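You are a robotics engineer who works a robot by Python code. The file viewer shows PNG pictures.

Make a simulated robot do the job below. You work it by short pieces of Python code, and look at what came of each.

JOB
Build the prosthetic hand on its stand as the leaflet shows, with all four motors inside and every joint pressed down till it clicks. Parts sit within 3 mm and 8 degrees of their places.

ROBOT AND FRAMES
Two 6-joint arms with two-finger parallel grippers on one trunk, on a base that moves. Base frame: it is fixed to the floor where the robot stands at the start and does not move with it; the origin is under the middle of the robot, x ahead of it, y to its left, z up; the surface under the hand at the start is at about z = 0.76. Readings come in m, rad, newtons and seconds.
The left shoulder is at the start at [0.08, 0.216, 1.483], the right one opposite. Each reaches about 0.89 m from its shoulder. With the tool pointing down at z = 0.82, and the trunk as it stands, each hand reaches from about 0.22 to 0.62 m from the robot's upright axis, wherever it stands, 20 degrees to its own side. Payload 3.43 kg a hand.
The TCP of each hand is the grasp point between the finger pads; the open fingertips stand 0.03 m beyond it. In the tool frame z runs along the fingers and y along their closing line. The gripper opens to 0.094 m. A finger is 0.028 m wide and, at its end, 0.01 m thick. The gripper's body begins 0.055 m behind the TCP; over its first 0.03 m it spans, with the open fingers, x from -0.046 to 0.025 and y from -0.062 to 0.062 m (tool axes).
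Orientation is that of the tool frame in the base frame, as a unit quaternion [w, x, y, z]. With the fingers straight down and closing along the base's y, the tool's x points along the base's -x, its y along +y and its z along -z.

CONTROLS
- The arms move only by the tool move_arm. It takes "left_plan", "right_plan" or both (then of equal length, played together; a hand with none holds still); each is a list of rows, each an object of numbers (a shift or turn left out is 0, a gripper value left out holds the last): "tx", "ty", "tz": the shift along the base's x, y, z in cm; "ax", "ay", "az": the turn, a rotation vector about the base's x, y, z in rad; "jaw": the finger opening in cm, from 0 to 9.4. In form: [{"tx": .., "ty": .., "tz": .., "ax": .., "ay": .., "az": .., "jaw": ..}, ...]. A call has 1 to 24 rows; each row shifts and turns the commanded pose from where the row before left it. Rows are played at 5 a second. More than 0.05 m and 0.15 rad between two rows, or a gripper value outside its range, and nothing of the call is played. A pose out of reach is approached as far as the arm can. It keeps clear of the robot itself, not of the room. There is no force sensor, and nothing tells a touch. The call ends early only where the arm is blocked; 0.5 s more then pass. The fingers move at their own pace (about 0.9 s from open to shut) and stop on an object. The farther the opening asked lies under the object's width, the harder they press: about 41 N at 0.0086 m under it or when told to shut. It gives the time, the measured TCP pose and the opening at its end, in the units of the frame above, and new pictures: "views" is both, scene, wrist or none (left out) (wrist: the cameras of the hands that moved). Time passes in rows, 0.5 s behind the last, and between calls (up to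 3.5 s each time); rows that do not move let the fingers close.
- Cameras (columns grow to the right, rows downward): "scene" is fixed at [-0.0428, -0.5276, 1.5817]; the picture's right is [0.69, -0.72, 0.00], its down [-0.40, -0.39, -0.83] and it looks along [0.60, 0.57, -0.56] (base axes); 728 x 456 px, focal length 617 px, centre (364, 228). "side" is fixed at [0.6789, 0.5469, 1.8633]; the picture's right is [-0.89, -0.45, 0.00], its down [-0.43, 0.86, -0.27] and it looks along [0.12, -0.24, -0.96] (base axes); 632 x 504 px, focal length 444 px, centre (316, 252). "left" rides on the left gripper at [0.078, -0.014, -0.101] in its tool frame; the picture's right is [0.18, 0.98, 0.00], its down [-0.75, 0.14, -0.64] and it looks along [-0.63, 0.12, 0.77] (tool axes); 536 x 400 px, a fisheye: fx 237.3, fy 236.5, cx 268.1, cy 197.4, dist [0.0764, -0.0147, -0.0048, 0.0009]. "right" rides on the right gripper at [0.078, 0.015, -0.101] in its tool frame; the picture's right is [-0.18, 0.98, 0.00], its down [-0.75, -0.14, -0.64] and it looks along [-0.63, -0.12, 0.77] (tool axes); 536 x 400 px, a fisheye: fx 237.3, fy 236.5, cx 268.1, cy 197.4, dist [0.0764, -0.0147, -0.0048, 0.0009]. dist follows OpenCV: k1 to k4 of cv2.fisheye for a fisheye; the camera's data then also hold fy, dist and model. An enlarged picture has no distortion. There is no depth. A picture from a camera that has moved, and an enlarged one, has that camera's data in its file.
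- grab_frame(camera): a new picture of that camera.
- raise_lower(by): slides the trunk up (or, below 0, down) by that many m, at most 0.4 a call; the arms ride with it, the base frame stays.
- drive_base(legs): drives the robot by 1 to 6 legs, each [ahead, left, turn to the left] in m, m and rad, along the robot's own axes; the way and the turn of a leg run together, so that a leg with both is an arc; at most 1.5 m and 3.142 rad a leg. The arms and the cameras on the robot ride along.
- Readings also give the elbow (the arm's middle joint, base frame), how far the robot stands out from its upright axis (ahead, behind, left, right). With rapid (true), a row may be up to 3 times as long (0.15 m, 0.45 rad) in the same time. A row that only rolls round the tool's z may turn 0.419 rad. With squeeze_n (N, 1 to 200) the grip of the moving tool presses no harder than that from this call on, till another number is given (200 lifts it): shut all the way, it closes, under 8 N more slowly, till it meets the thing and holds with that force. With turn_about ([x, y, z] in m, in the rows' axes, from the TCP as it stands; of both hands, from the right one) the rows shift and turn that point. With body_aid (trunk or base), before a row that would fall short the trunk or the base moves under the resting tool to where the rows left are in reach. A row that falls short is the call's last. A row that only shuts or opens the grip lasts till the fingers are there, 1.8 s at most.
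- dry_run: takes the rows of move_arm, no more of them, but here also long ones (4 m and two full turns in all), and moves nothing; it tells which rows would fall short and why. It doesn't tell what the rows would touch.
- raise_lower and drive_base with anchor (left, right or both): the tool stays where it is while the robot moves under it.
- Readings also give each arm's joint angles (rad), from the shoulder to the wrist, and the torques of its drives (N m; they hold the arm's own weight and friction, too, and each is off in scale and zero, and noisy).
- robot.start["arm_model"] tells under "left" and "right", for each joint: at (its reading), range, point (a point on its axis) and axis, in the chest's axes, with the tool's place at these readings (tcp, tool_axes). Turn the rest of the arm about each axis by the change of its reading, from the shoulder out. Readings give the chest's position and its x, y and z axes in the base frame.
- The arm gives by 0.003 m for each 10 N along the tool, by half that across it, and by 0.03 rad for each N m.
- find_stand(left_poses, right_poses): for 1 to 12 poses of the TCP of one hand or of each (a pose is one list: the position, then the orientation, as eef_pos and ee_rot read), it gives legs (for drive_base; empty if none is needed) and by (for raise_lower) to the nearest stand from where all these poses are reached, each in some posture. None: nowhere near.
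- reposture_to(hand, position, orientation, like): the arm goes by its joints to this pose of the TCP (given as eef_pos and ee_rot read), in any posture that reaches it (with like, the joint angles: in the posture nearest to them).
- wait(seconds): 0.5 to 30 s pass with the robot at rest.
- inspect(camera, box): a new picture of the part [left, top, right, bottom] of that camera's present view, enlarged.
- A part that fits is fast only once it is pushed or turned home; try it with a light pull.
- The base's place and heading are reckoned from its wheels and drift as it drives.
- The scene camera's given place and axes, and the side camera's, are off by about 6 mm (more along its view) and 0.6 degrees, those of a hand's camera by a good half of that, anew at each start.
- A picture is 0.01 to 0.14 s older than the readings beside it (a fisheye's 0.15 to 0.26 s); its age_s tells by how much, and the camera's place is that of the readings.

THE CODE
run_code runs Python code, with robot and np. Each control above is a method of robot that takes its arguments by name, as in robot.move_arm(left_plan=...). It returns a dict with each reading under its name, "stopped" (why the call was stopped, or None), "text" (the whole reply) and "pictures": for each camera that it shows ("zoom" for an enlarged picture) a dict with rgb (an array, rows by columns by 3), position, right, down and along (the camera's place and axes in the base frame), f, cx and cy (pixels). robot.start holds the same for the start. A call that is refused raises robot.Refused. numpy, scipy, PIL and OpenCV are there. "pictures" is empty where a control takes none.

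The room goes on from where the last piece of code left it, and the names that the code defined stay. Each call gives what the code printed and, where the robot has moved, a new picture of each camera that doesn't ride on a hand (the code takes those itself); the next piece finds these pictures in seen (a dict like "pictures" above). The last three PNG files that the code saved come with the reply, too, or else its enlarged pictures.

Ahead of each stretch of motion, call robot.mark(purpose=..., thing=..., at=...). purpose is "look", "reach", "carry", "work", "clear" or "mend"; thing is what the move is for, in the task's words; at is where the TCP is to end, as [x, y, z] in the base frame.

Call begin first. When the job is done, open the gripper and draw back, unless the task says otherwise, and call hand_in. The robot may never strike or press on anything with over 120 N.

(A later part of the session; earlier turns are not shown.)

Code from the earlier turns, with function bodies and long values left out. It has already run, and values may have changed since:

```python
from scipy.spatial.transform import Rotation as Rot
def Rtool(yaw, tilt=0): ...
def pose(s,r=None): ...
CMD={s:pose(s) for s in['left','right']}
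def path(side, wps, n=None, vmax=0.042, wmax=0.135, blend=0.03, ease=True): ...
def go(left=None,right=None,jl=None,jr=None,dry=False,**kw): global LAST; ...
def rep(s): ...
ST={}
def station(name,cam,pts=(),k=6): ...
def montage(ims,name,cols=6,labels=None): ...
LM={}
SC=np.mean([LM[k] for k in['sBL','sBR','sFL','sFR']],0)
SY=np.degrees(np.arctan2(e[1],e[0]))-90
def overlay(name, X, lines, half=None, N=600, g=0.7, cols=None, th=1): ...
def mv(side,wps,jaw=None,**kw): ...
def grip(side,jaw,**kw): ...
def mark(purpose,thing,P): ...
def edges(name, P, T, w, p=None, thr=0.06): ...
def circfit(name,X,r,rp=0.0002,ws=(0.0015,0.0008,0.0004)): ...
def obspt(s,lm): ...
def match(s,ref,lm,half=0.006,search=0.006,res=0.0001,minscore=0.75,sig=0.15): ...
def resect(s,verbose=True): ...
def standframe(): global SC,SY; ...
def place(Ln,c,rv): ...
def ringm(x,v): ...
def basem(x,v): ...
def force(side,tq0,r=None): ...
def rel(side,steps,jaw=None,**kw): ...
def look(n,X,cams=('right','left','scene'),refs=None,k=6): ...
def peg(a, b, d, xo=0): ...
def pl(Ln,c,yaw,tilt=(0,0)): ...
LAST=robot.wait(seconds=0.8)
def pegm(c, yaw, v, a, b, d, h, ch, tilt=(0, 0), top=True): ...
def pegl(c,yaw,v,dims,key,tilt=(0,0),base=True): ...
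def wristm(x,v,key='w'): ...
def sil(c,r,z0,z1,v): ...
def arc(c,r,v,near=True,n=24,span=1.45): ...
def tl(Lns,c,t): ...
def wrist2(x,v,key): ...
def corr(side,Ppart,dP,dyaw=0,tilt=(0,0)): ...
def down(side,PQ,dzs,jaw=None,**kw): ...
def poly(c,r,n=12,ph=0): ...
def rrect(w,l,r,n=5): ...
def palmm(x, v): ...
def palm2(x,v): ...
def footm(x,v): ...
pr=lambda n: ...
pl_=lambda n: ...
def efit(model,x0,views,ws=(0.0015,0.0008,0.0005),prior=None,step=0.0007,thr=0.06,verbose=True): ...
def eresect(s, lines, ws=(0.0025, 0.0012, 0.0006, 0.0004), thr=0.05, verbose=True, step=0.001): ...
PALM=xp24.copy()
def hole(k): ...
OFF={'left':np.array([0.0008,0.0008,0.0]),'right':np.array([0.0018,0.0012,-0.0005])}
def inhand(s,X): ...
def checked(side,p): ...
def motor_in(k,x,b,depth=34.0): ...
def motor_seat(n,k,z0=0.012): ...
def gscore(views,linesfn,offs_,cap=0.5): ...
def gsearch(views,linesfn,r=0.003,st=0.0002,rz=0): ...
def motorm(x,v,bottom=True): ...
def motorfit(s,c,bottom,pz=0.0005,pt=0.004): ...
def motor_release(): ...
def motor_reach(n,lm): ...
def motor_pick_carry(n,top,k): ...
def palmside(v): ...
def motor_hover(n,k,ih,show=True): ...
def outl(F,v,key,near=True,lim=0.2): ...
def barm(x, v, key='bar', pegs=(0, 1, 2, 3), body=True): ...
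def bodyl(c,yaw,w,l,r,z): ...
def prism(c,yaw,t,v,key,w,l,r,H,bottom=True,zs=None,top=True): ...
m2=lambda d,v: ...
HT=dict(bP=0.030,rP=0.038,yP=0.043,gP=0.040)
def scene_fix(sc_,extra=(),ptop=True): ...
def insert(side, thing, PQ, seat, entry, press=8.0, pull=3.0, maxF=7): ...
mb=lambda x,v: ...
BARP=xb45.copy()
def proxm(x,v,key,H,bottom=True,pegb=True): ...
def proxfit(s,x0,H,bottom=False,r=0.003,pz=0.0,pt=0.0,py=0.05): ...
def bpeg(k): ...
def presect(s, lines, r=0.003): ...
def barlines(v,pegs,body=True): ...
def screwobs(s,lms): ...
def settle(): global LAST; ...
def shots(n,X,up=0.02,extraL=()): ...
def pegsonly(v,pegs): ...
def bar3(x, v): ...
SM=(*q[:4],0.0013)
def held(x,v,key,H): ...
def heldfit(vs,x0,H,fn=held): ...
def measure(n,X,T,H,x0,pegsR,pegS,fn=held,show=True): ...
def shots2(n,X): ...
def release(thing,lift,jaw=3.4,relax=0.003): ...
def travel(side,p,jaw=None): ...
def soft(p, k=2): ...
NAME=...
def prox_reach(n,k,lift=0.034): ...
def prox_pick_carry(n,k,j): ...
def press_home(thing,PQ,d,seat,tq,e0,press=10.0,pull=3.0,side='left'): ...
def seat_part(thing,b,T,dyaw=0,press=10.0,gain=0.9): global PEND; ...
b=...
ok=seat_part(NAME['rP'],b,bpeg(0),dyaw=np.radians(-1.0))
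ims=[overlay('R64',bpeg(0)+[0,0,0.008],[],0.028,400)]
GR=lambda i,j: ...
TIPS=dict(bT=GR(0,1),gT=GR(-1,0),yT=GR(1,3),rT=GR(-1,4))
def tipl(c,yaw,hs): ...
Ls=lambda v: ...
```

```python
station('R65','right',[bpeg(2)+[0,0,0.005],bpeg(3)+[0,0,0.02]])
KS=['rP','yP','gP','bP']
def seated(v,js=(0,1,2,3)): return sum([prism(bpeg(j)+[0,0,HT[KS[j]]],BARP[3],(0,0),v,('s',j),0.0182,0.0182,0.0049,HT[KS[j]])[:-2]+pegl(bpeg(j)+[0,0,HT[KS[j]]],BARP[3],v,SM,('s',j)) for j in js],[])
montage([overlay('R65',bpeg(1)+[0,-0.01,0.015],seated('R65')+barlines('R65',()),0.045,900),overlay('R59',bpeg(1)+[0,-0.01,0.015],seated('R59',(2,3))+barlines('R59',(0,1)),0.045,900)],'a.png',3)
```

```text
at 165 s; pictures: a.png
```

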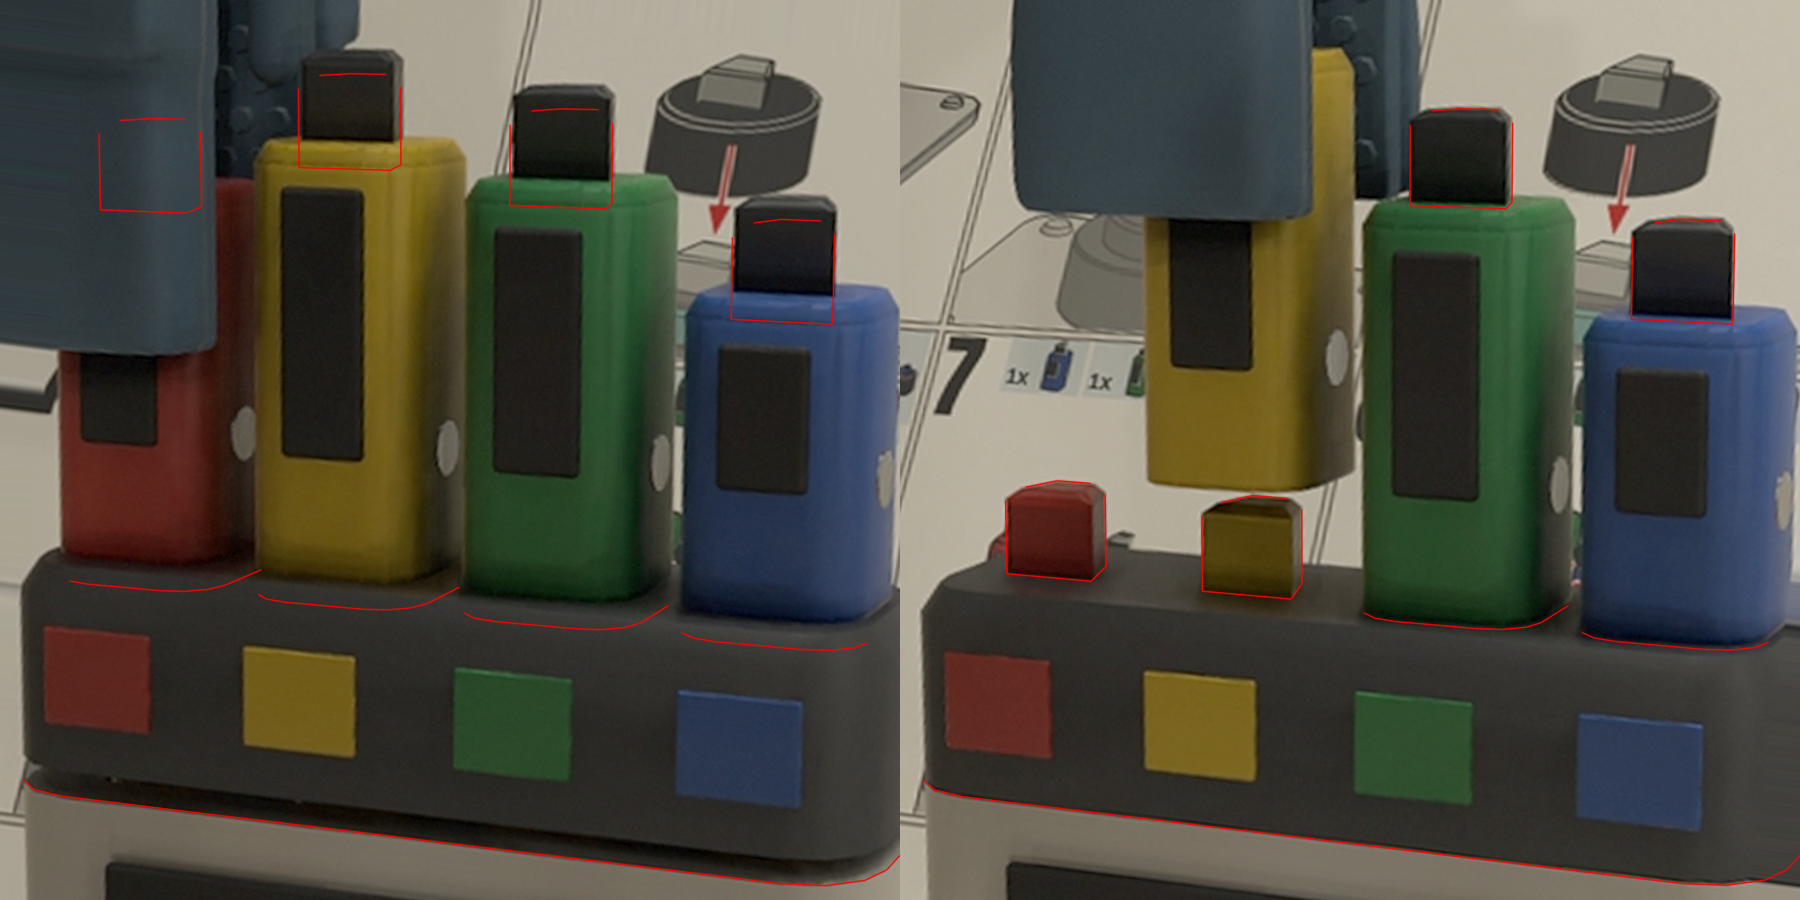

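```python
P0,Q0=CMD['left'];Gb=np.array([BARP[0]-0.0006,BARP[1]-0.0012,BARP[2]+0.0022-0.0155+0.0294]);Qb=Rtool(90+np.degrees(BARP[3]))
mark('mend','knuckle bar',Gb)
go(left=[(P0-[0,0,0.0008],Q0)],jl=4.6)
if LAST['left_opening']<0.042: grip('left',4.6)
go(left=soft(path('left',[([Gb[0],Gb[1]+0.004,0.968],Qb),(Gb,None)],vmax=0.02,blend=0.012),1))
v2=shots2(66,bpeg(1)+[0,0,0.0]);station('R66','right',[bpeg(2)+[0,0,0.02],bpeg(0)+[0,0,0.02],bpeg(3)-[0,0,0.015]])
montage([overlay('R66',BARP[:3]+[0,0,0.01],[],0.055,640),overlay('scene66',BARP[:3]+[0,0,0.0],[],0.045,640)],'a.png',3)
```

```text
t 165.9 n 1 stopped None chest z 1.4992 {"left joints allow a turn about the tool's z of": [1.745, -4.189]}
  left cmd [0.3728 0.9663 0.9793] meas-cmd mm [0.6 1.6 1. ] rot mrad [0.  0.  1.2] open 0.0456 tq [-1.1, 14.26, -1.71, 8.32, -0.05, 0.17, -0.22]
t 167.8 n 7 stopped None chest z 1.4992 {"left joints allow a turn about the tool's z of": [1.745, -4.014]}
  left cmd [0.375  0.929  0.9411] meas-cmd mm [0.4 1.1 1.3] rot mrad [ 0.   0.  -3.6] open 0.0456 tq [-0.93, 15.16, -1.93, 8.18, -0.07, -0.01, -0.19]
at 168 s; pictures: scene, side, a.png
```

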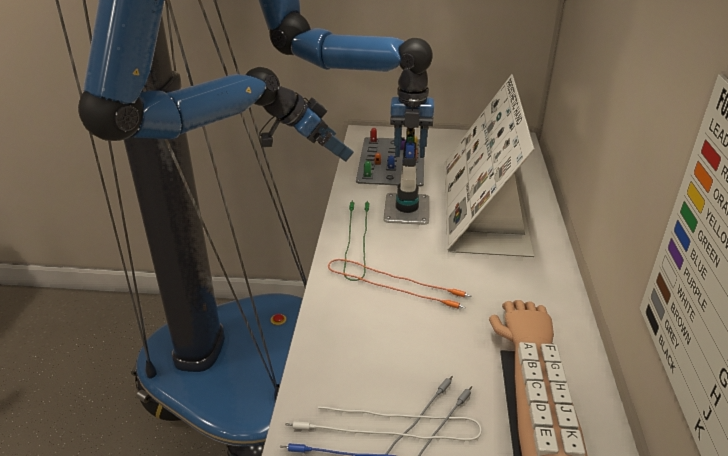

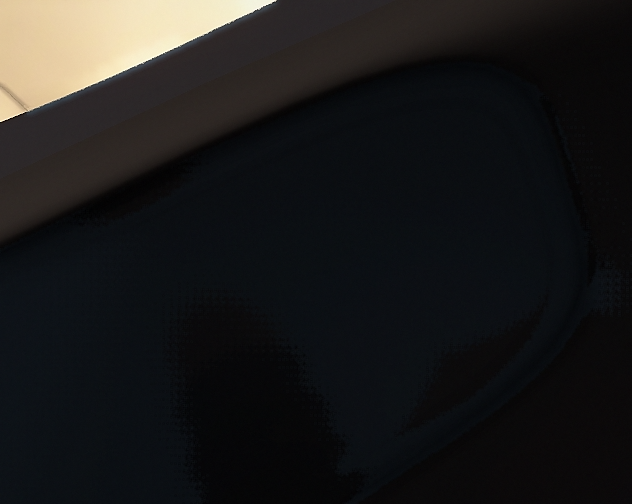

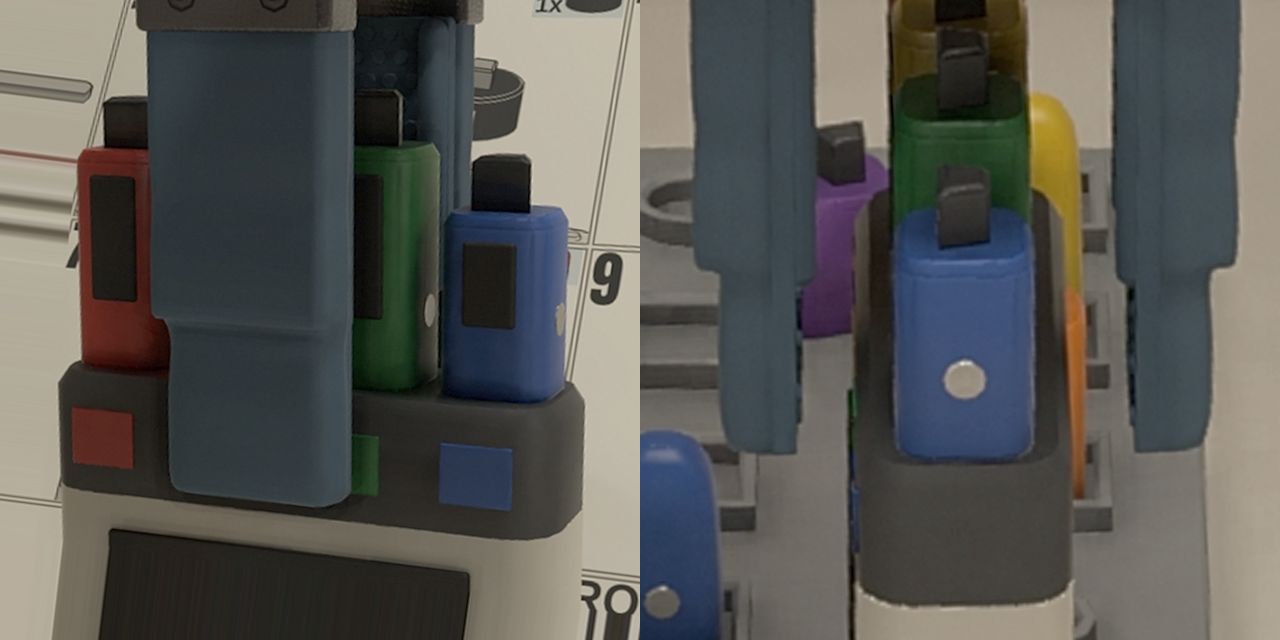

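```python
mark('mend','knuckle bar',Gb)
r=grip('left',0);tq=np.array(LAST['left_joint torques']);z0=pose('left')[0][2];P,Q=CMD['left']
go(left=[(P+[0,0,d/1000],Q) for d in(2.5,2.5,2.5)]);print('F',force('left',tq),'rose',round((pose('left')[0][2]-z0)*1000,1))
v2=shots2(67,bpeg(1)+[0,0,0.0]);station('R67','right',[bpeg(3)-[0,0,0.015]])
montage([overlay('R67',bpeg(3)-[0,0,0.015],[],0.025,400),overlay('scene67',bpeg(3)-[0,0,0.015],[],0.025,400)],'a.png',3)
```

```text
t 168.8 n 1 stopped None chest z 1.4992 {"left joints allow a turn about the tool's z of": [1.745, -4.014]}
  left cmd [0.375  0.929  0.9411] meas-cmd mm [0.7 0.8 0.9] rot mrad [-1.9  0.6 -3.6] open 0.0292 tq [-0.89, 15.0, -1.91, 8.44, -0.08, 0.09, -0.22]
t 169.5 n 3 stopped None chest z 1.4992 {"left joints allow a turn about the tool's z of": [1.745, -4.014]}
  left cmd [0.375  0.929  0.9436] meas-cmd mm [ 0.1  2.4 -1.2] rot mrad [-1.9  0.6 -3.6] open 0.0292 tq [-0.91, 15.37, -1.82, 8.57, -0.17, 0.07, -0.18]
F [-0.1 -0.2 -0.6] rose 0.4
at 170 s; pictures: scene, side, a.png
```

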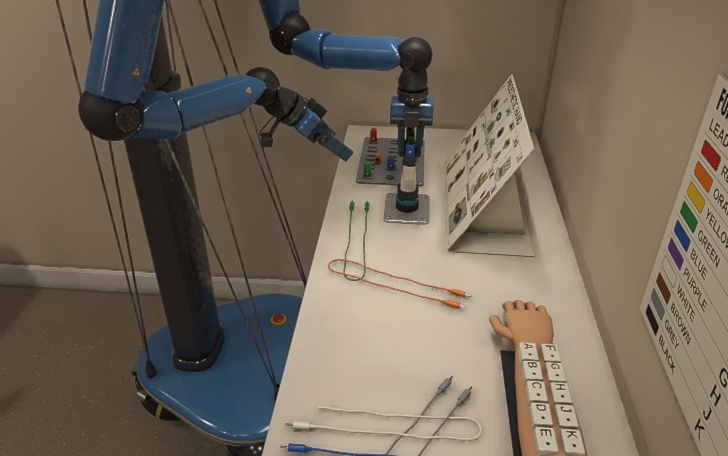

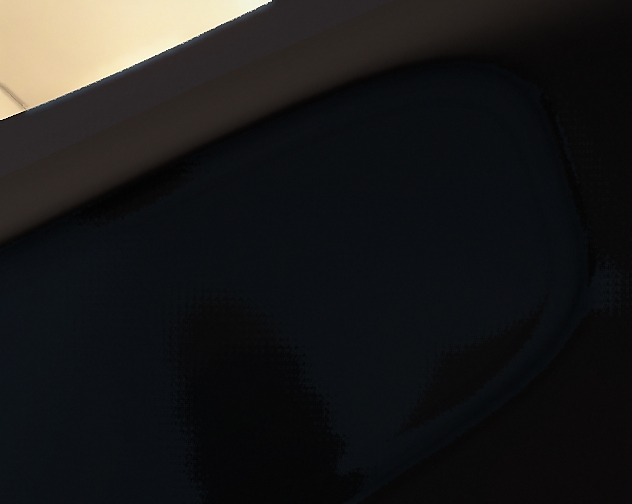

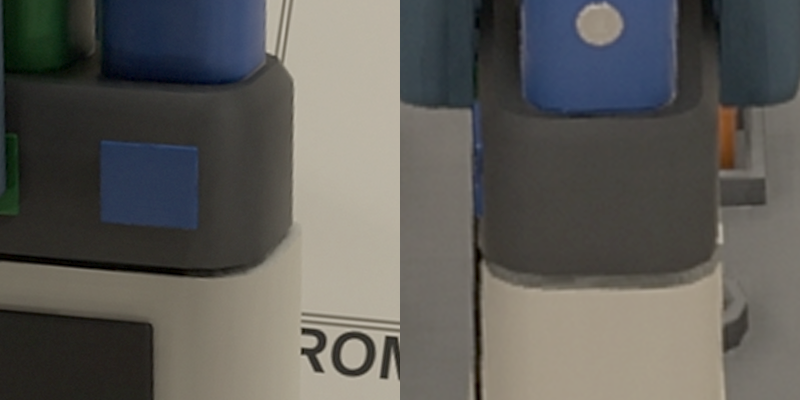

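```python
mark('mend','knuckle bar',Gb)
go(left=[(P+[0,0,d/1000],Q) for d in(-1,-5,-9,-9)]);print('F',force('left',tq),'z',round((pose('left')[0][2]-z0)*1000,1))
go(left=[(P+[0,0,d/1000],Q) for d in(-2,2.5,2.5,2.5)]);print('F',force('left',tq),'rose',round((pose('left')[0][2]-z0)*1000,1))
v2=shots2(68,bpeg(1)+[0,0,0.0]);station('R68','right',[bpeg(3)-[0,0,0.015],[SC[0],SC[1],0.812]])
montage([overlay('R68',bpeg(3)-[0,0,0.015],[],0.025,400),overlay('scene68',bpeg(3)-[0,0,0.015],[],0.025,400),overlay('R68',[SC[0],SC[1],0.812],[],0.036,400,g=0.6)],'a.png',3)
```

```text
t 170.4 n 4 stopped None chest z 1.4987 {"left joints allow a turn about the tool's z of": [1.745, -4.014]}
  left cmd [0.375  0.929  0.9321] meas-cmd mm [-0.5 -0.7 10.1] rot mrad [ 0.   0.  -3.6] open 0.0292 tq [-0.24, 6.35, -2.11, 1.71, -0.23, 0.73, -0.27]
F [-3.2  0.2 23.5] z 0.2
t 171.3 n 4 stopped None chest z 1.4967 {"left joints allow a turn about the tool's z of": [1.745, -4.014]}
  left cmd [0.375  0.929  0.9436] meas-cmd mm [-0.4 -0.4 -1.4] rot mrad [-3.8  1.3 -3.6] open 0.0292 tq [0.31, 18.09, -1.78, 10.46, -0.75, -0.11, -0.29]
F [-0.4 -3.2 -7.5] rose 0.2
at 171 s; pictures: scene, side, a.png
```

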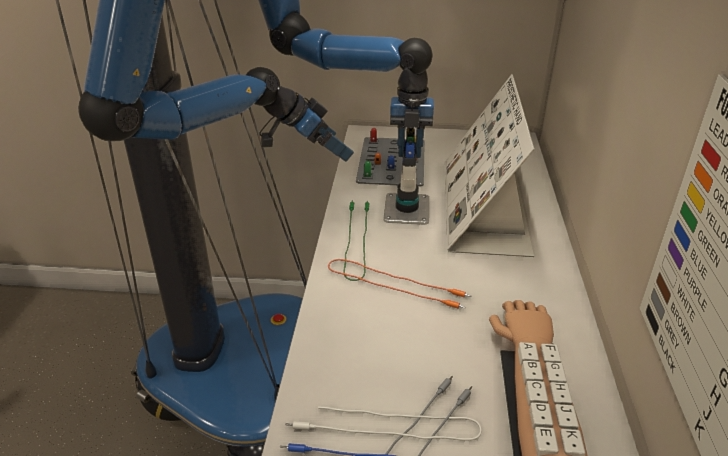

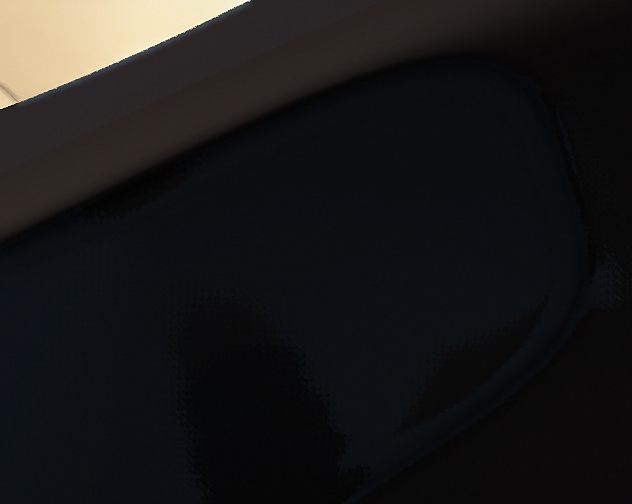

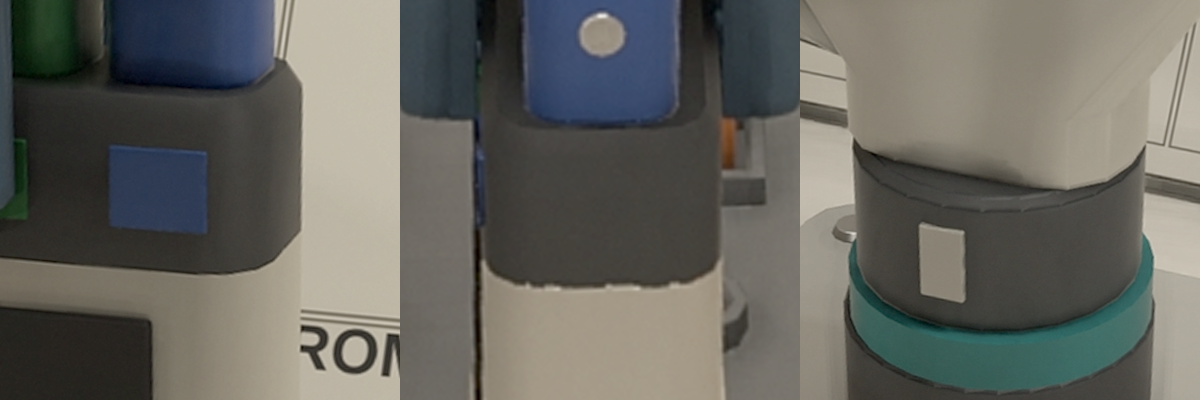

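```python
TH=dict(bT=0.037,gT=0.046,yT=0.049,rT=0.044);TX=dict(bT=-0.002,gT=0.002,yT=0.003,rT=0.003);TG_=dict(bT=0.0135,gT=0.022,yT=0.025,rT=0.020)
NAME.update(bT='blue fingertip',gT='green fingertip',yT='yellow fingertip',rT='red fingertip')
def tipm(x,v,key,hs=0.018):
    # x[:3]: centre of the foot
    top=pl([[0,0,hs]],x[:3],x[3],x[4:6])[0]
    return prism(top,x[3],x[4:6],v,key,0.0182,0.0182,0.0049,hs)
def tip_reach(n,k,lift=0.008,jaw=3.4):
    c=TIPS[k];P0,Q0=CMD['left'];Q=Rtool(90+SY);H=c+[0,TX[k],TH[k]+0.010+0.0294]-OFF['left'];mark('reach',NAME[k],c+[0,0,TG_[k]+0.0294])
    wps=[(P0+[0,0.0,lift],None)] if lift>0.015 else []
    wps+=[([0.372,1.005,P0[2]+lift],None),(H+[0,-0.005,0.035],Q),(H,None)]
    travel('left',soft(path('left',wps,blend=0.02),1),jaw)
    s='L%d'%n;station(s,'left',[c+[0,0,0.02]],k=4.8)
    x=np.r_[c,np.radians(SY),0,0];m=lambda x,v:tipm(x,v,'t'+s,0.026)
    x[:3]+=gsearch([s],lambda v:m(x,v));print(k,'moved mm',np.round((x[:3]-c)*1000,1))
    return overlay(s,c+[0,0,0.02],m(x,s),0.032,400),np.linalg.norm(x[:3]-c)<0.0035
release('knuckle bar',0.05,jaw=4.6,relax=0.0025)
im,ok=tip_reach(69,'bT',lift=0.05)
station('R69','right',[bpeg(j)+[0,0,0.04] for j in range(4)]+[bpeg(1)-[0,0,0.01],bpeg(3)-[0,0,0.01],bpeg(0)-[0,0,0.01],PALM[:3]+[0,0.06,-0.035]]);station('scene69','scene',[bpeg(2)+[0,0,0.015]])
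ST['scene69']['d']=ST['scene49']['d'].copy();presect('scene69',barlines('scene69',()),r=0.001)
def padl(v): 
    return prism(PALM[:3],PALM[3],PALM[4:6],v,'pside',0.030,0.092,0.008,0.024,bottom=False)
presect('R69',barlines('R69',())+padl('R69'))
PEG={};ims=[im]
for j,k in enumerate(KS):
    x=np.r_[bpeg(j)+[0,0,HT[k]],BARP[3]];m=lambda x,v:pegl(x[:3],x[3],v,SM,('s',j))
    x=efit(m,x,['R69','scene69'],prior=[.001,.001,.001,.04],ws=(0.001,0.0006,0.0004));PEG[j]=x;print(k,np.round((x[:3]-bpeg(j))*1000,1),np.degrees(x[3]).round(1))
def pegs(v,js): return sum([pegl(PEG[j][:3],PEG[j][3],v,SM,('s',j)) for j in js],[])
ims+=[overlay(s,bpeg(1)+[0,-0.011,0.025],pegs(s,range(4))+barlines(s,()),0.048,400) for s in('R69','scene69')]
montage(ims,'a.png',3);print(ok)
```

```text
t 172.3 n 1 stopped None chest z 1.4969 {"left joints allow a turn about the tool's z of": [1.745, -4.014]}
  left cmd [0.375  0.929  0.9411] meas-cmd mm [ 1.3  1.6 -0.5] rot mrad [-3.8  1.3 -3.6] open 0.0462 tq [-0.68, 14.6, -1.96, 7.94, -0.11, 0.01, -0.22]
t 174.7 n 12 stopped None chest z 1.4969 {"left joints allow a turn about the tool's z of": [1.222, -4.538]}
  left cmd [0.3194 1.124  0.8424] meas-cmd mm [1.1 1.5 0.7] rot mrad [-2.5 -1.2  3.7] open 0.0343 tq [-0.82, 9.29, -1.99, 8.36, -0.18, 0.14, -0.15]
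search [-1.2  2.   0. ] 54.2 next 53.5
bT moved mm [-1.2  2.   0. ]
scene69 d [ 0.1 -0.  -0.  -0.2 -0.2 -0.3] 38 36
R69 d [-0.  -0.7 -0.4 -0.9  0.2 -1.1] 153 153
{'R69': (60, 60), 'scene69': (62, 57)}
rP [-0.1 -0.3 38.3] 2.2
{'R69': (60, 60), 'scene69': (63, 63)}
yP [-0.2 -0.3 43.4] 2.6
{'R69': (60, 60), 'scene69': (63, 63)}
gP [-0.2 -0.2 40.3] 2.5
{'R69': (60, 60), 'scene69': (63, 63)}
bP [-0.1 -0.3 30.4] 2.3
True
at 175 s; pictures: scene, side, a.png
```

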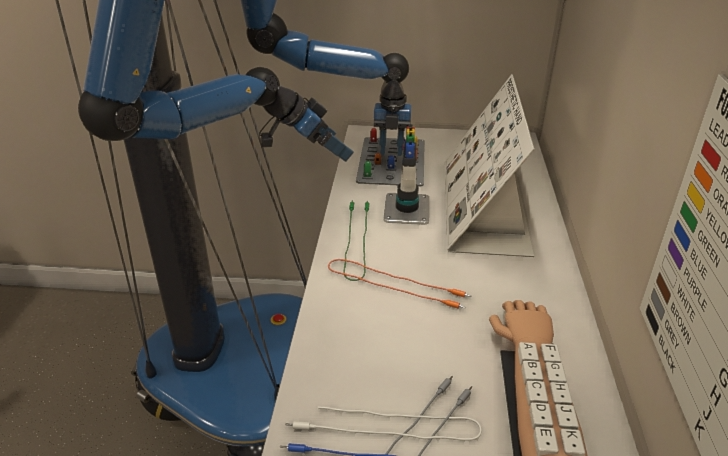

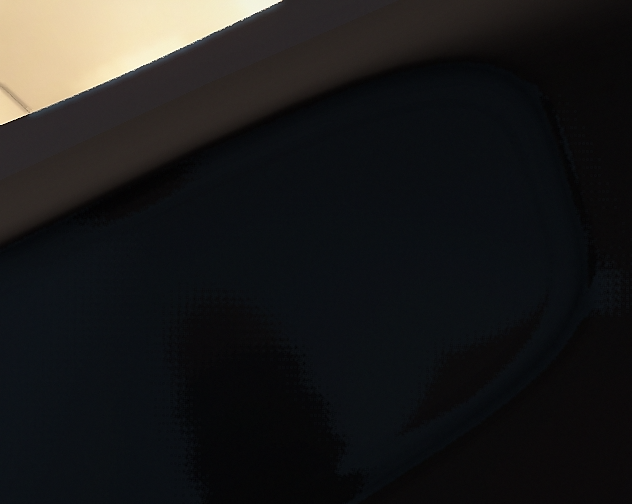

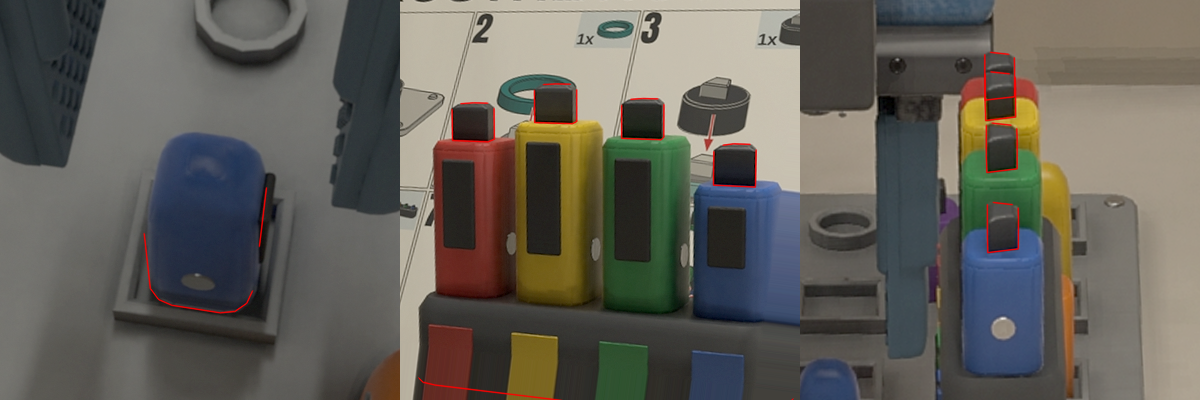

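```python
def tip_pick_carry(k,j,over):
    c=TIPS[k];G=c+[0,TX[k],TG_[k]+0.0294]-OFF['left']-[0,0,0.0005];mark('reach',NAME[k],G)
    mv('left',[(G,None)],vmax=0.016);r=grip('left',0);assert 0.013<r['left_opening']<0.021
    Q=Rtool(90+np.degrees(PEG[j][3]));H=PEG[j][:3]+[0,TX[k],0.0125+TG_[k]+0.0294]-[0.001,0.0005,0]
    zc_=max(over+0.009+TG_[k]+0.0294,H[2]+0.006);mark('carry',NAME[k],H-[0,0,0.0125])
    travel('left',soft(path('left',[([G[0],G[1],0.89],None),([H[0],1.025,zc_],Q),([H[0],H[1]+0.002,zc_],None),(H,None)],blend=0.012)))
    return np.r_[PEG[j][:3]+[0,0,0.0125],PEG[j][3],0,0]
def tipheld(x,v,key,hs):
    Ls=tipm(x,v,key,hs+0.0025)
    return Ls[:-2] if v[0]=='L' else Ls
def measure_tip(n,j,k,x0,useS,pegsL):
    T=PEG[j][:3];X=T+[0,0,0.012];L_,S_,R2=vs=shots(n,X,extraL=[PEG[0][:3],PEG[1][:3]]);station(R2,'right',[PEG[0][:3],PEG[3][:3]])
    presect(R2,pegs(R2,range(j+1))+barlines(R2,()))
    ST[S_]['d']=ST['scene69']['d'].copy()
    if useS: presect(S_,pegs(S_,[j]) if j==3 else barlines(S_,()),r=0.001)
    LL=pegs(L_,pegsL)+outl(pl(rrect(0.0182,0.0182,0.0049,4),bpeg(0),BARP[3]),L_,'rb',True,0.3) if pegsL else sum([outl(pl(rrect(w,l,r,4),c,BARP[3]),L_,('e',w),True,0.3) for w,l,r,c in[(0.0182,0.0182,0.0049,bpeg(0)),(0.030,0.092,0.008,BARP[:3]-[0,0,0.021])]],[])
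    presect(L_,LL)
    use=[L_,R2]+([S_] if useS else []);hs=TG_[k]-0.002;m=lambda x,v:tipheld(x,v,'h'+L_,hs);x=np.array(x0)
    x[:3]+=gsearch(use,lambda v:m(x,v),r=0.003,rz=0.003)
    x=efit(m,x,use,prior=[.002,.002,.002,.02,.004,.004],ws=(0.0007,0.0004));print(x,round(np.degrees(x[3]),2),'foot-peg',np.round((x[:3]-T)*1000,1))
    montage([overlay(s,X,m(x,s)+(LL if s==L_ else pegs(s,[j])),0.028,440) for s in vs],'b.png',3)
    return x
x0=tip_pick_carry('bT',3,PEG[1][2]+0.009)
x=measure_tip(70,3,'bT',x0,True,[0,1,2])
```

```text
t 175.8 n 4 stopped None chest z 1.4969 {"left joints allow a turn about the tool's z of": [1.222, -4.538]}
  left cmd [0.3194 1.124  0.8084] meas-cmd mm [0.3 1.  0.4] rot mrad [-2.5 -1.2  3.7] open 0.0343 tq [-0.8, 9.88, -1.89, 7.76, -0.12, 0.15, -0.16]
t 176.6 n 1 stopped None chest z 1.4969 {"left joints allow a turn about the tool's z of": [1.222, -4.538]}
  left cmd [0.3194 1.124  0.8084] meas-cmd mm [0.5 1.  0.3] rot mrad [-2.5 -1.2  3.7] open 0.0171 tq [-0.66, 10.43, -1.64, 7.56, -0.11, 0.1, -0.27]
t 179.7 n 15 stopped None chest z 1.4969 {"left joints allow a turn about the tool's z of": [1.92, -4.014]}
  left cmd [0.3758 0.8937 1.0107] meas-cmd mm [ 0.6  0.1 -0.7] rot mrad [-1.3 -3.8 -2.4] open 0.0171 tq [-0.45, 15.39, -1.74, 8.95, -0.15, 0.0, -0.21]
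R70 d [-0.3 -0.4 -0.1  0.2  0.3 -0.4] 274 271
scene70 d [ 0.  -0.  -0.  -0.1 -0.1 -0.3] 38 36
L70 d [ 1.1 -0.9  0.3 -0.5 -1.3 -0.6] 155 152
search [-0.2  0.2 -0. ] 108.0 next 103.0
{'L70': (31, 23), 'R70': (62, 60), 'scene70': (60, 60)}
[0.3767 0.8965 0.9679 0.036  0.0002 0.0008] 2.06 foot-peg [-0.1  0.2 12.6]
at 180 s; pictures: scene, side, b.png
```

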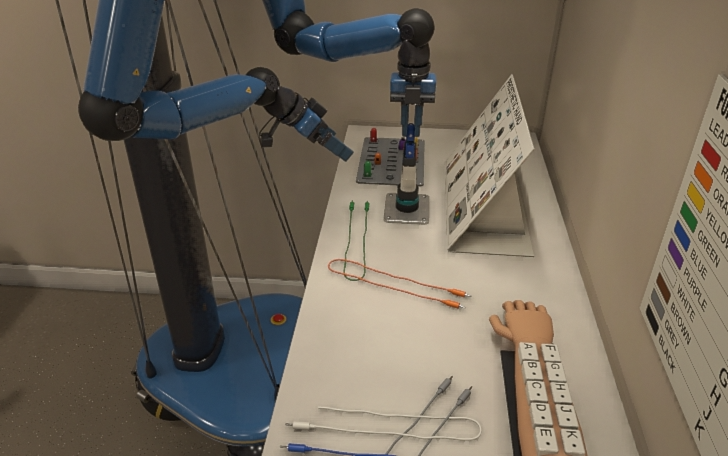

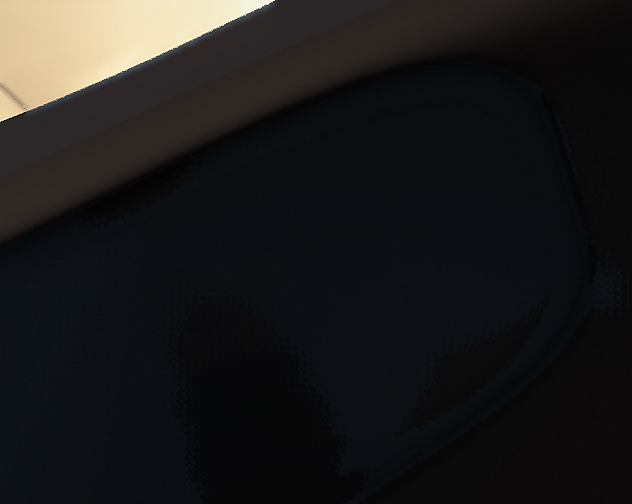

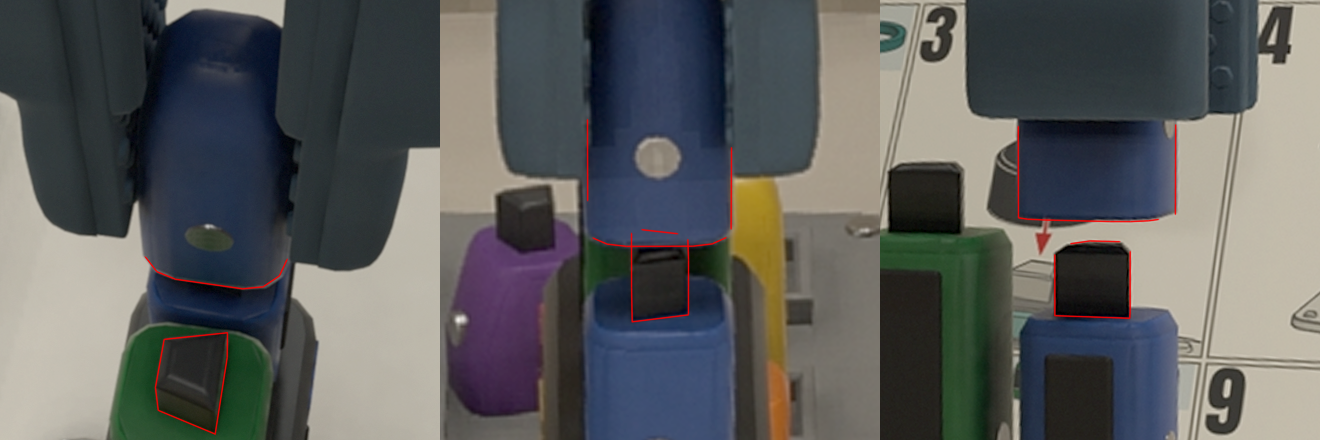

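```python
def press_home(thing,PQ,d,seat,tq,e0,press=10.0,pull=2.5,side='left'):
    give=lambda:round((pose(side)[0]-CMD[side][0])[2]*1000-e0,1)
    P,Q=PQ;mark('work',thing,P-[0,0,seat/1000]);hz=Q[:,2]*[1,1,0]*0.45
    at_=lambda a:(P+(np.array([0,0,-a])+hz*max(a-seat,0))/1000,Q)
    n=int(np.ceil((seat+press-d)/3.5));go(**{side:[at_(a) for a in list(np.linspace(d,seat+press,n+1)[1:])+[seat+press]]})
    g=give();s2=seat+press-g;print('pressed: F',force(side,tq),'give',g,'-> rests at descent',round(s2,1),'of',round(seat,1))
    if s2<seat-1.6: print('NOT DOWN');return False
    s2=(s2+seat)/2
    down(side,PQ,[s2+1,s2-pull,s2-pull,s2-pull]);F=force(side,tq);g=give();print('pulled: F',F,'give',g)
    return bool(F[2]<-3.2 or g<-2.0)
def column(n,j):
    s='R%d'%n;station(s,'right',[PEG[j][:3],bpeg(j)-[0,0,0.01],[SC[0],SC[1],0.812]])
    return [overlay(s,PEG[j][:3],[],0.02,330),overlay(s,bpeg(j)-[0,0,0.01],[],0.022,330),overlay(s,[SC[0],SC[1],0.812],[],0.034,330,g=0.6)]
ok=seat_part(NAME['bT'],x[:3],PEG[3][:3],press=6.5);print(ok)
montage(column(71,3),'a.png',3)
```

```text
t 180.6 n 3 stopped None chest z 1.497 {"left joints allow a turn about the tool's z of": [1.92, -4.014]}
  left cmd [0.3759 0.8935 1.0021] meas-cmd mm [-1.1  0.6  1. ] rot mrad [ 0.  -6.3 -2.4] open 0.0171 tq [-0.88, 13.31, -1.7, 6.32, -0.21, 0.17, -0.16]
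entered: F [-0.9  0.8  7.7] give 1.7
STUCK at the entry
False
at 181 s; pictures: scene, side, a.png
```

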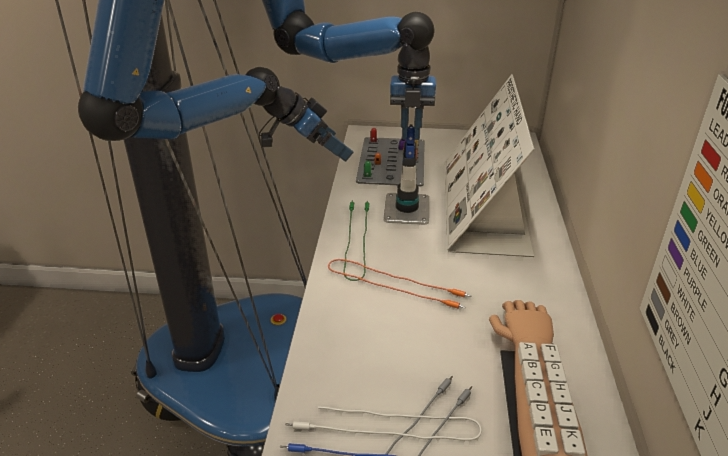

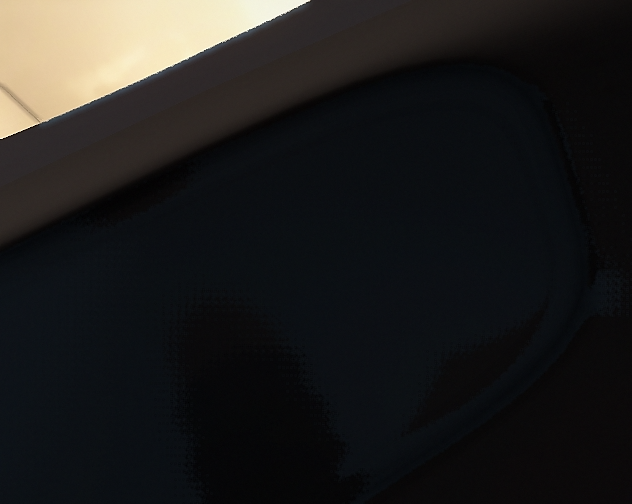

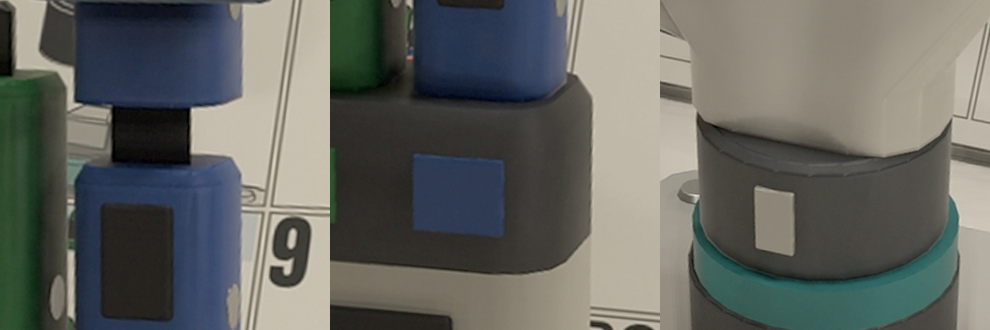

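```python
x0=x.copy();x0[2]-=0.0057
x=measure_tip(72,3,'bT',x0,True,[0,1,2])
```

```text
R72 d [ 0.2 -0.5 -0.4 -0.3  0.6 -0.6] 270 266
scene72 d [ 0.   0.  -0.  -0.  -0.1 -0.2] 40 33
L72 d [-0.2 -0.6  0.3 -0.5 -0.8 -0.8] 152 141
search [ 0.  -0.2  0.3] 101.7 next 95.5
{'L72': (26, 12), 'R72': (64, 64), 'scene72': (55, 31)}
[0.3768 0.8962 0.9626 0.0294 0.0009 0.0021] 1.68 foot-peg [0.  0.  7.3]
at 181 s; pictures: b.png
```

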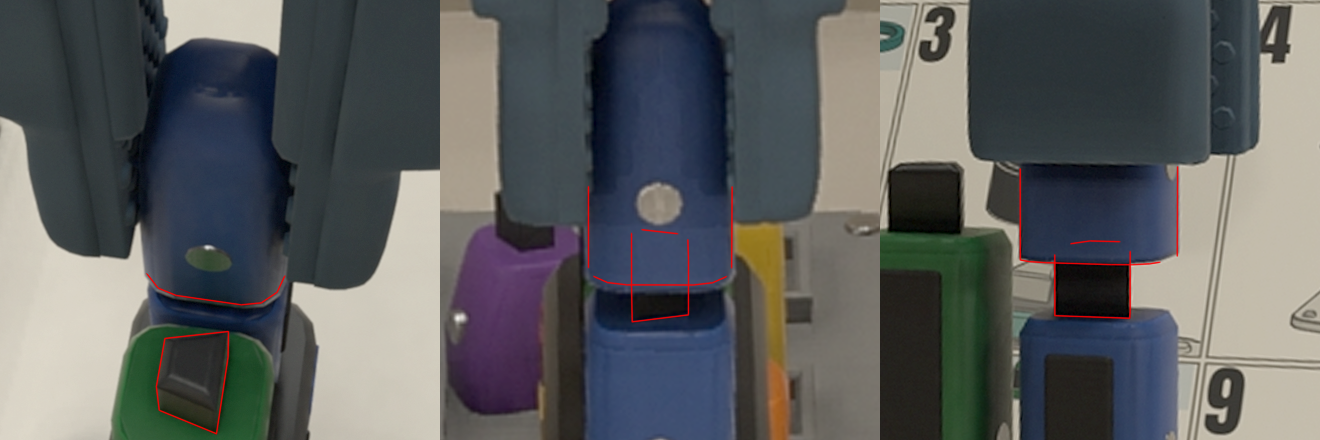

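```python
tq,e0=PEND['tq'],PEND['e0'];mark('work',NAME['bT'],CMD['left'][0]-[0,0,0.004])
rel('left',[(0,0,-1.5),(0,0,0)]);F=force('left',tq);g=(pose('left')[0]-CMD['left'][0])[2]*1000-e0;print(F,g)
if F[2]<5:
    P,Q=CMD['left'];d=(PEND['z0']-P[2])*1000
    ok=press_home(NAME['bT'],(P+[0,0,d/1000],Q),d,PEND['seat'],tq,e0,6.5);print(ok)
montage(column(73,3),'a.png',3)
```

```text
t 181.1 n 2 stopped None chest z 1.497 {"left joints allow a turn about the tool's z of": [1.92, -4.014]}
  left cmd [0.3759 0.8935 1.0006] meas-cmd mm [0.6 0.2 2.1] rot mrad [ 0.  -6.3 -2.4] open 0.0171 tq [-0.62, 12.85, -1.75, 5.67, -0.1, 0.24, -0.23]
[-1.3  1.   9.6] 2.787030416188774
at 181 s; pictures: scene, side, a.png
```

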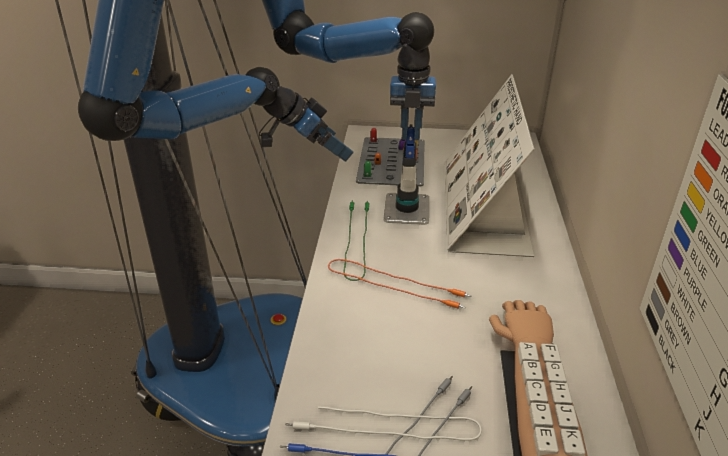

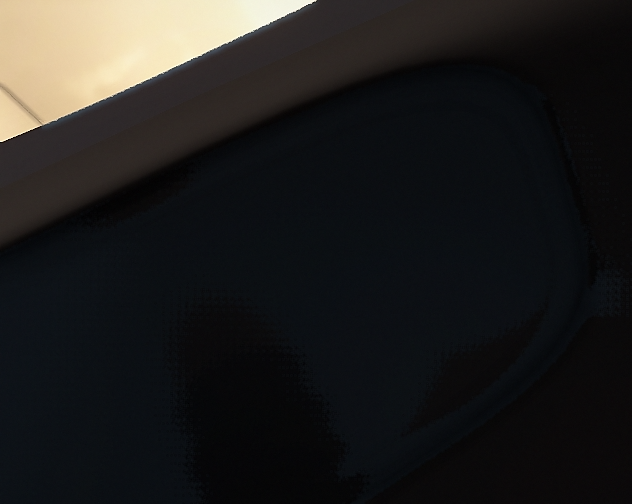

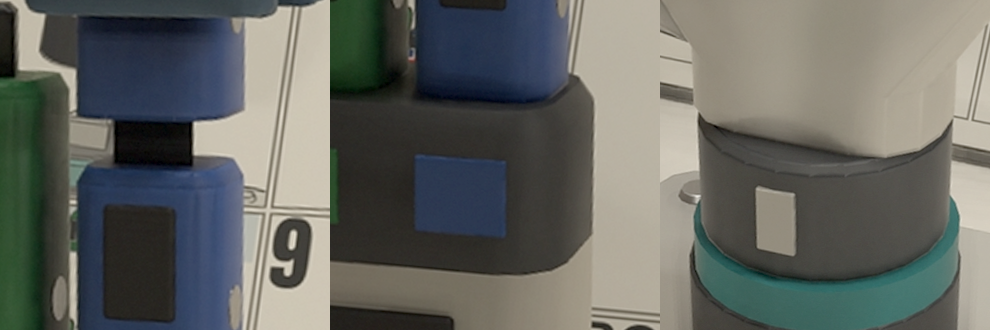

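```python
P,Q=CMD['left'];d=(PEND['z0']-P[2])*1000
ok=press_home(NAME['bT'],(P+[0,0,d/1000],Q),d,PEND['seat'],tq,e0,6.8);print(ok)
montage(column(74,3),'a.png',3)
```

```text
t 182.0 n 4 stopped None chest z 1.4975 {"left joints allow a turn about the tool's z of": [1.92, -4.014]}
  left cmd [0.3759 0.8935 0.9913] meas-cmd mm [0.8 0.6 5.8] rot mrad [-1.9 -5.7 -2.4] open 0.0171 tq [-0.42, 9.14, -1.7, 2.78, -0.24, 0.32, -0.24]
pressed: F [-2.   0.7 18.8] give 6.5 -> rests at descent 12.9 of 12.6
t 182.9 n 4 stopped None chest z 1.4977 {"left joints allow a turn about the tool's z of": [1.92, -4.014]}
  left cmd [0.3759 0.8935 1.0005] meas-cmd mm [ 0.6  1.5 -0.8] rot mrad [-0.6 -1.9 -2.4] open 0.0171 tq [-0.6, 16.82, -2.28, 8.71, -0.11, 0.14, -0.2]
pulled: F [-0.8  0.7 -0.2] give -0.1
False
at 183 s; pictures: scene, side, a.png
```

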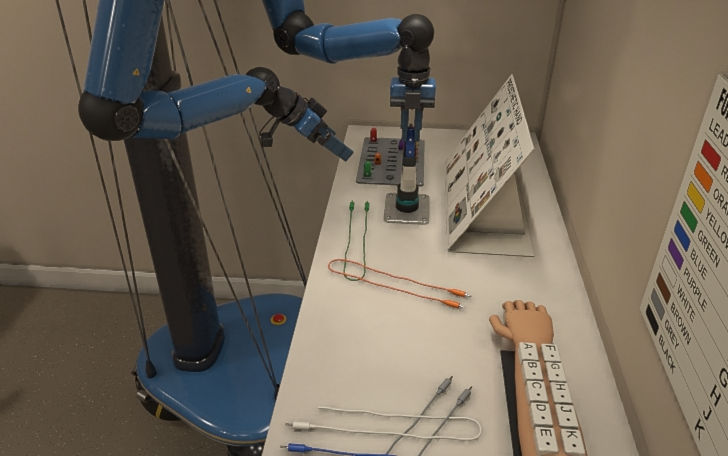

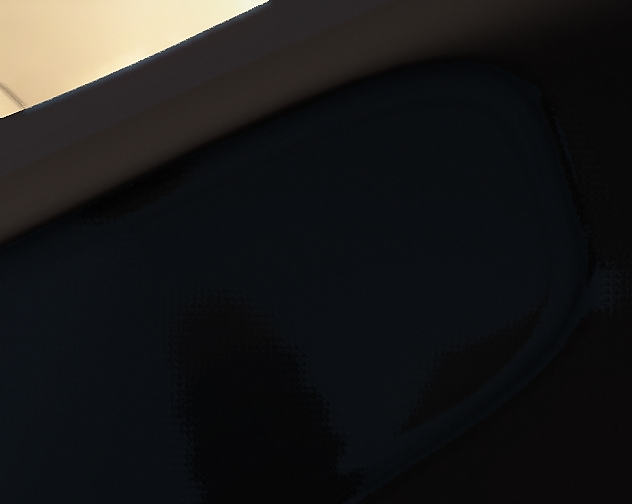

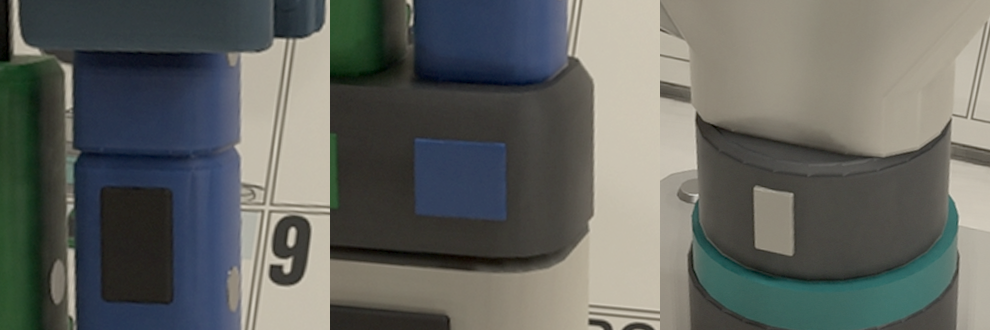

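```python
P,Q=CMD['left'];zs=PEND['z0']-0.0128;mark('mend','knuckle bar',[P[0],P[1],zs])
go(left=[(np.array([P[0],P[1],zs-d/1000]),Q) for d in(1,5,9,9)]);print(force('left',tq),pose('left')[0][2]-zs)
go(left=[(np.array([P[0],P[1],zs-d/1000]),Q) for d in(4,0.3)])
release(NAME['bT'],0.008,relax=0)
im,ok=tip_reach(75,'gT');ims=[im]+column(75,3)[:2];assert ok
x0=tip_pick_carry('gT',2,PEG[1][2]+0.009)
x=measure_tip(76,2,'gT',x0,False,[0,1])
montage(ims,'a.png',3)
```

```text
t 183.8 n 4 stopped None chest z 1.4973 {"left joints allow a turn about the tool's z of": [1.92, -4.014]}
  left cmd [0.3759 0.8935 0.9889] meas-cmd mm [-0.1  1.   8.3] rot mrad [ -3.8 -11.4  -0.5] open 0.0171 tq [-1.18, 5.81, -1.99, 0.25, 0.02, 0.1, -0.12]
[-0.6  1.6 26. ] -0.0007021254303440916
t 184.5 n 2 stopped None chest z 1.497 {"left joints allow a turn about the tool's z of": [1.92, -4.014]}
  left cmd [0.3759 0.8935 0.9976] meas-cmd mm [1.4 1.2 0.1] rot mrad [-5.1 -2.5 -2.4] open 0.0171 tq [-0.43, 14.58, -1.96, 7.2, -0.15, 0.01, -0.23]
t 185.3 n 1 stopped None chest z 1.4973 {"left joints allow a turn about the tool's z of": [1.92, -4.014]}
  left cmd [0.3759 0.8935 0.9976] meas-cmd mm [-0.   1.7 -0.4] rot mrad [-5.1 -2.5 -2.4] open 0.0341 tq [-0.65, 16.03, -1.71, 8.19, -0.17, 0.05, -0.24]
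t 187.8 n 12 stopped None chest z 1.4973 {"left joints allow a turn about the tool's z of": [1.396, -4.363]}
  left cmd [0.2608 1.074  0.8514] meas-cmd mm [1.7 1.  0.9] rot mrad [0.  0.  1.2] open 0.0341 tq [-0.73, 6.05, -1.82, 8.42, -0.16, 0.1, -0.21]
search [1.  1.4 0. ] 55.7 next 55.1
gT moved mm [1.  1.4 0. ]
t 188.9 n 4 stopped None chest z 1.4973 {"left joints allow a turn about the tool's z of": [1.396, -4.363]}
  left cmd [0.2608 1.074  0.8169] meas-cmd mm [0.6 1.6 1.7] rot mrad [0.  0.  1.2] open 0.0341 tq [-0.86, 6.01, -2.26, 8.22, -0.09, 0.07, -0.17]
t 189.7 n 1 stopped None chest z 1.4973 {"left joints allow a turn about the tool's z of": [1.396, -4.363]}
  left cmd [0.2608 1.074  0.8169] meas-cmd mm [0.8 1.5 1.6] rot mrad [0.  0.  1.2] open 0.0168 tq [-0.53, 7.12, -1.84, 8.16, -0.15, 0.1, -0.21]
t 192.6 n 14 stopped None chest z 1.4973 {"left joints allow a turn about the tool's z of": [1.745, -4.014]}
  left cmd [0.3749 0.9202 1.0292] meas-cmd mm [1.1 2.7 1.7] rot mrad [-0.6 -1.9 -1.1] open 0.0168 tq [-0.18, 14.56, -1.82, 7.51, -0.11, 0.17, -0.19]
R76 d [-0.7 -1.  -0.1  0.4  0.5 -1.1] 233 229
L76 d [ 1.2 -2.   0.9 -1.6 -1.4 -0.3] 112 104
search [0.2 0.  0.9] 98.2 next 96.7
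{'L76': (30, 26), 'R76': (102, 102)}
[0.376  0.9188 0.9788 0.0311 0.     0.0003] 1.78 foot-peg [ 0.1  0.  13.5]
at 193 s; pictures: scene, side, b.png, a.png
```

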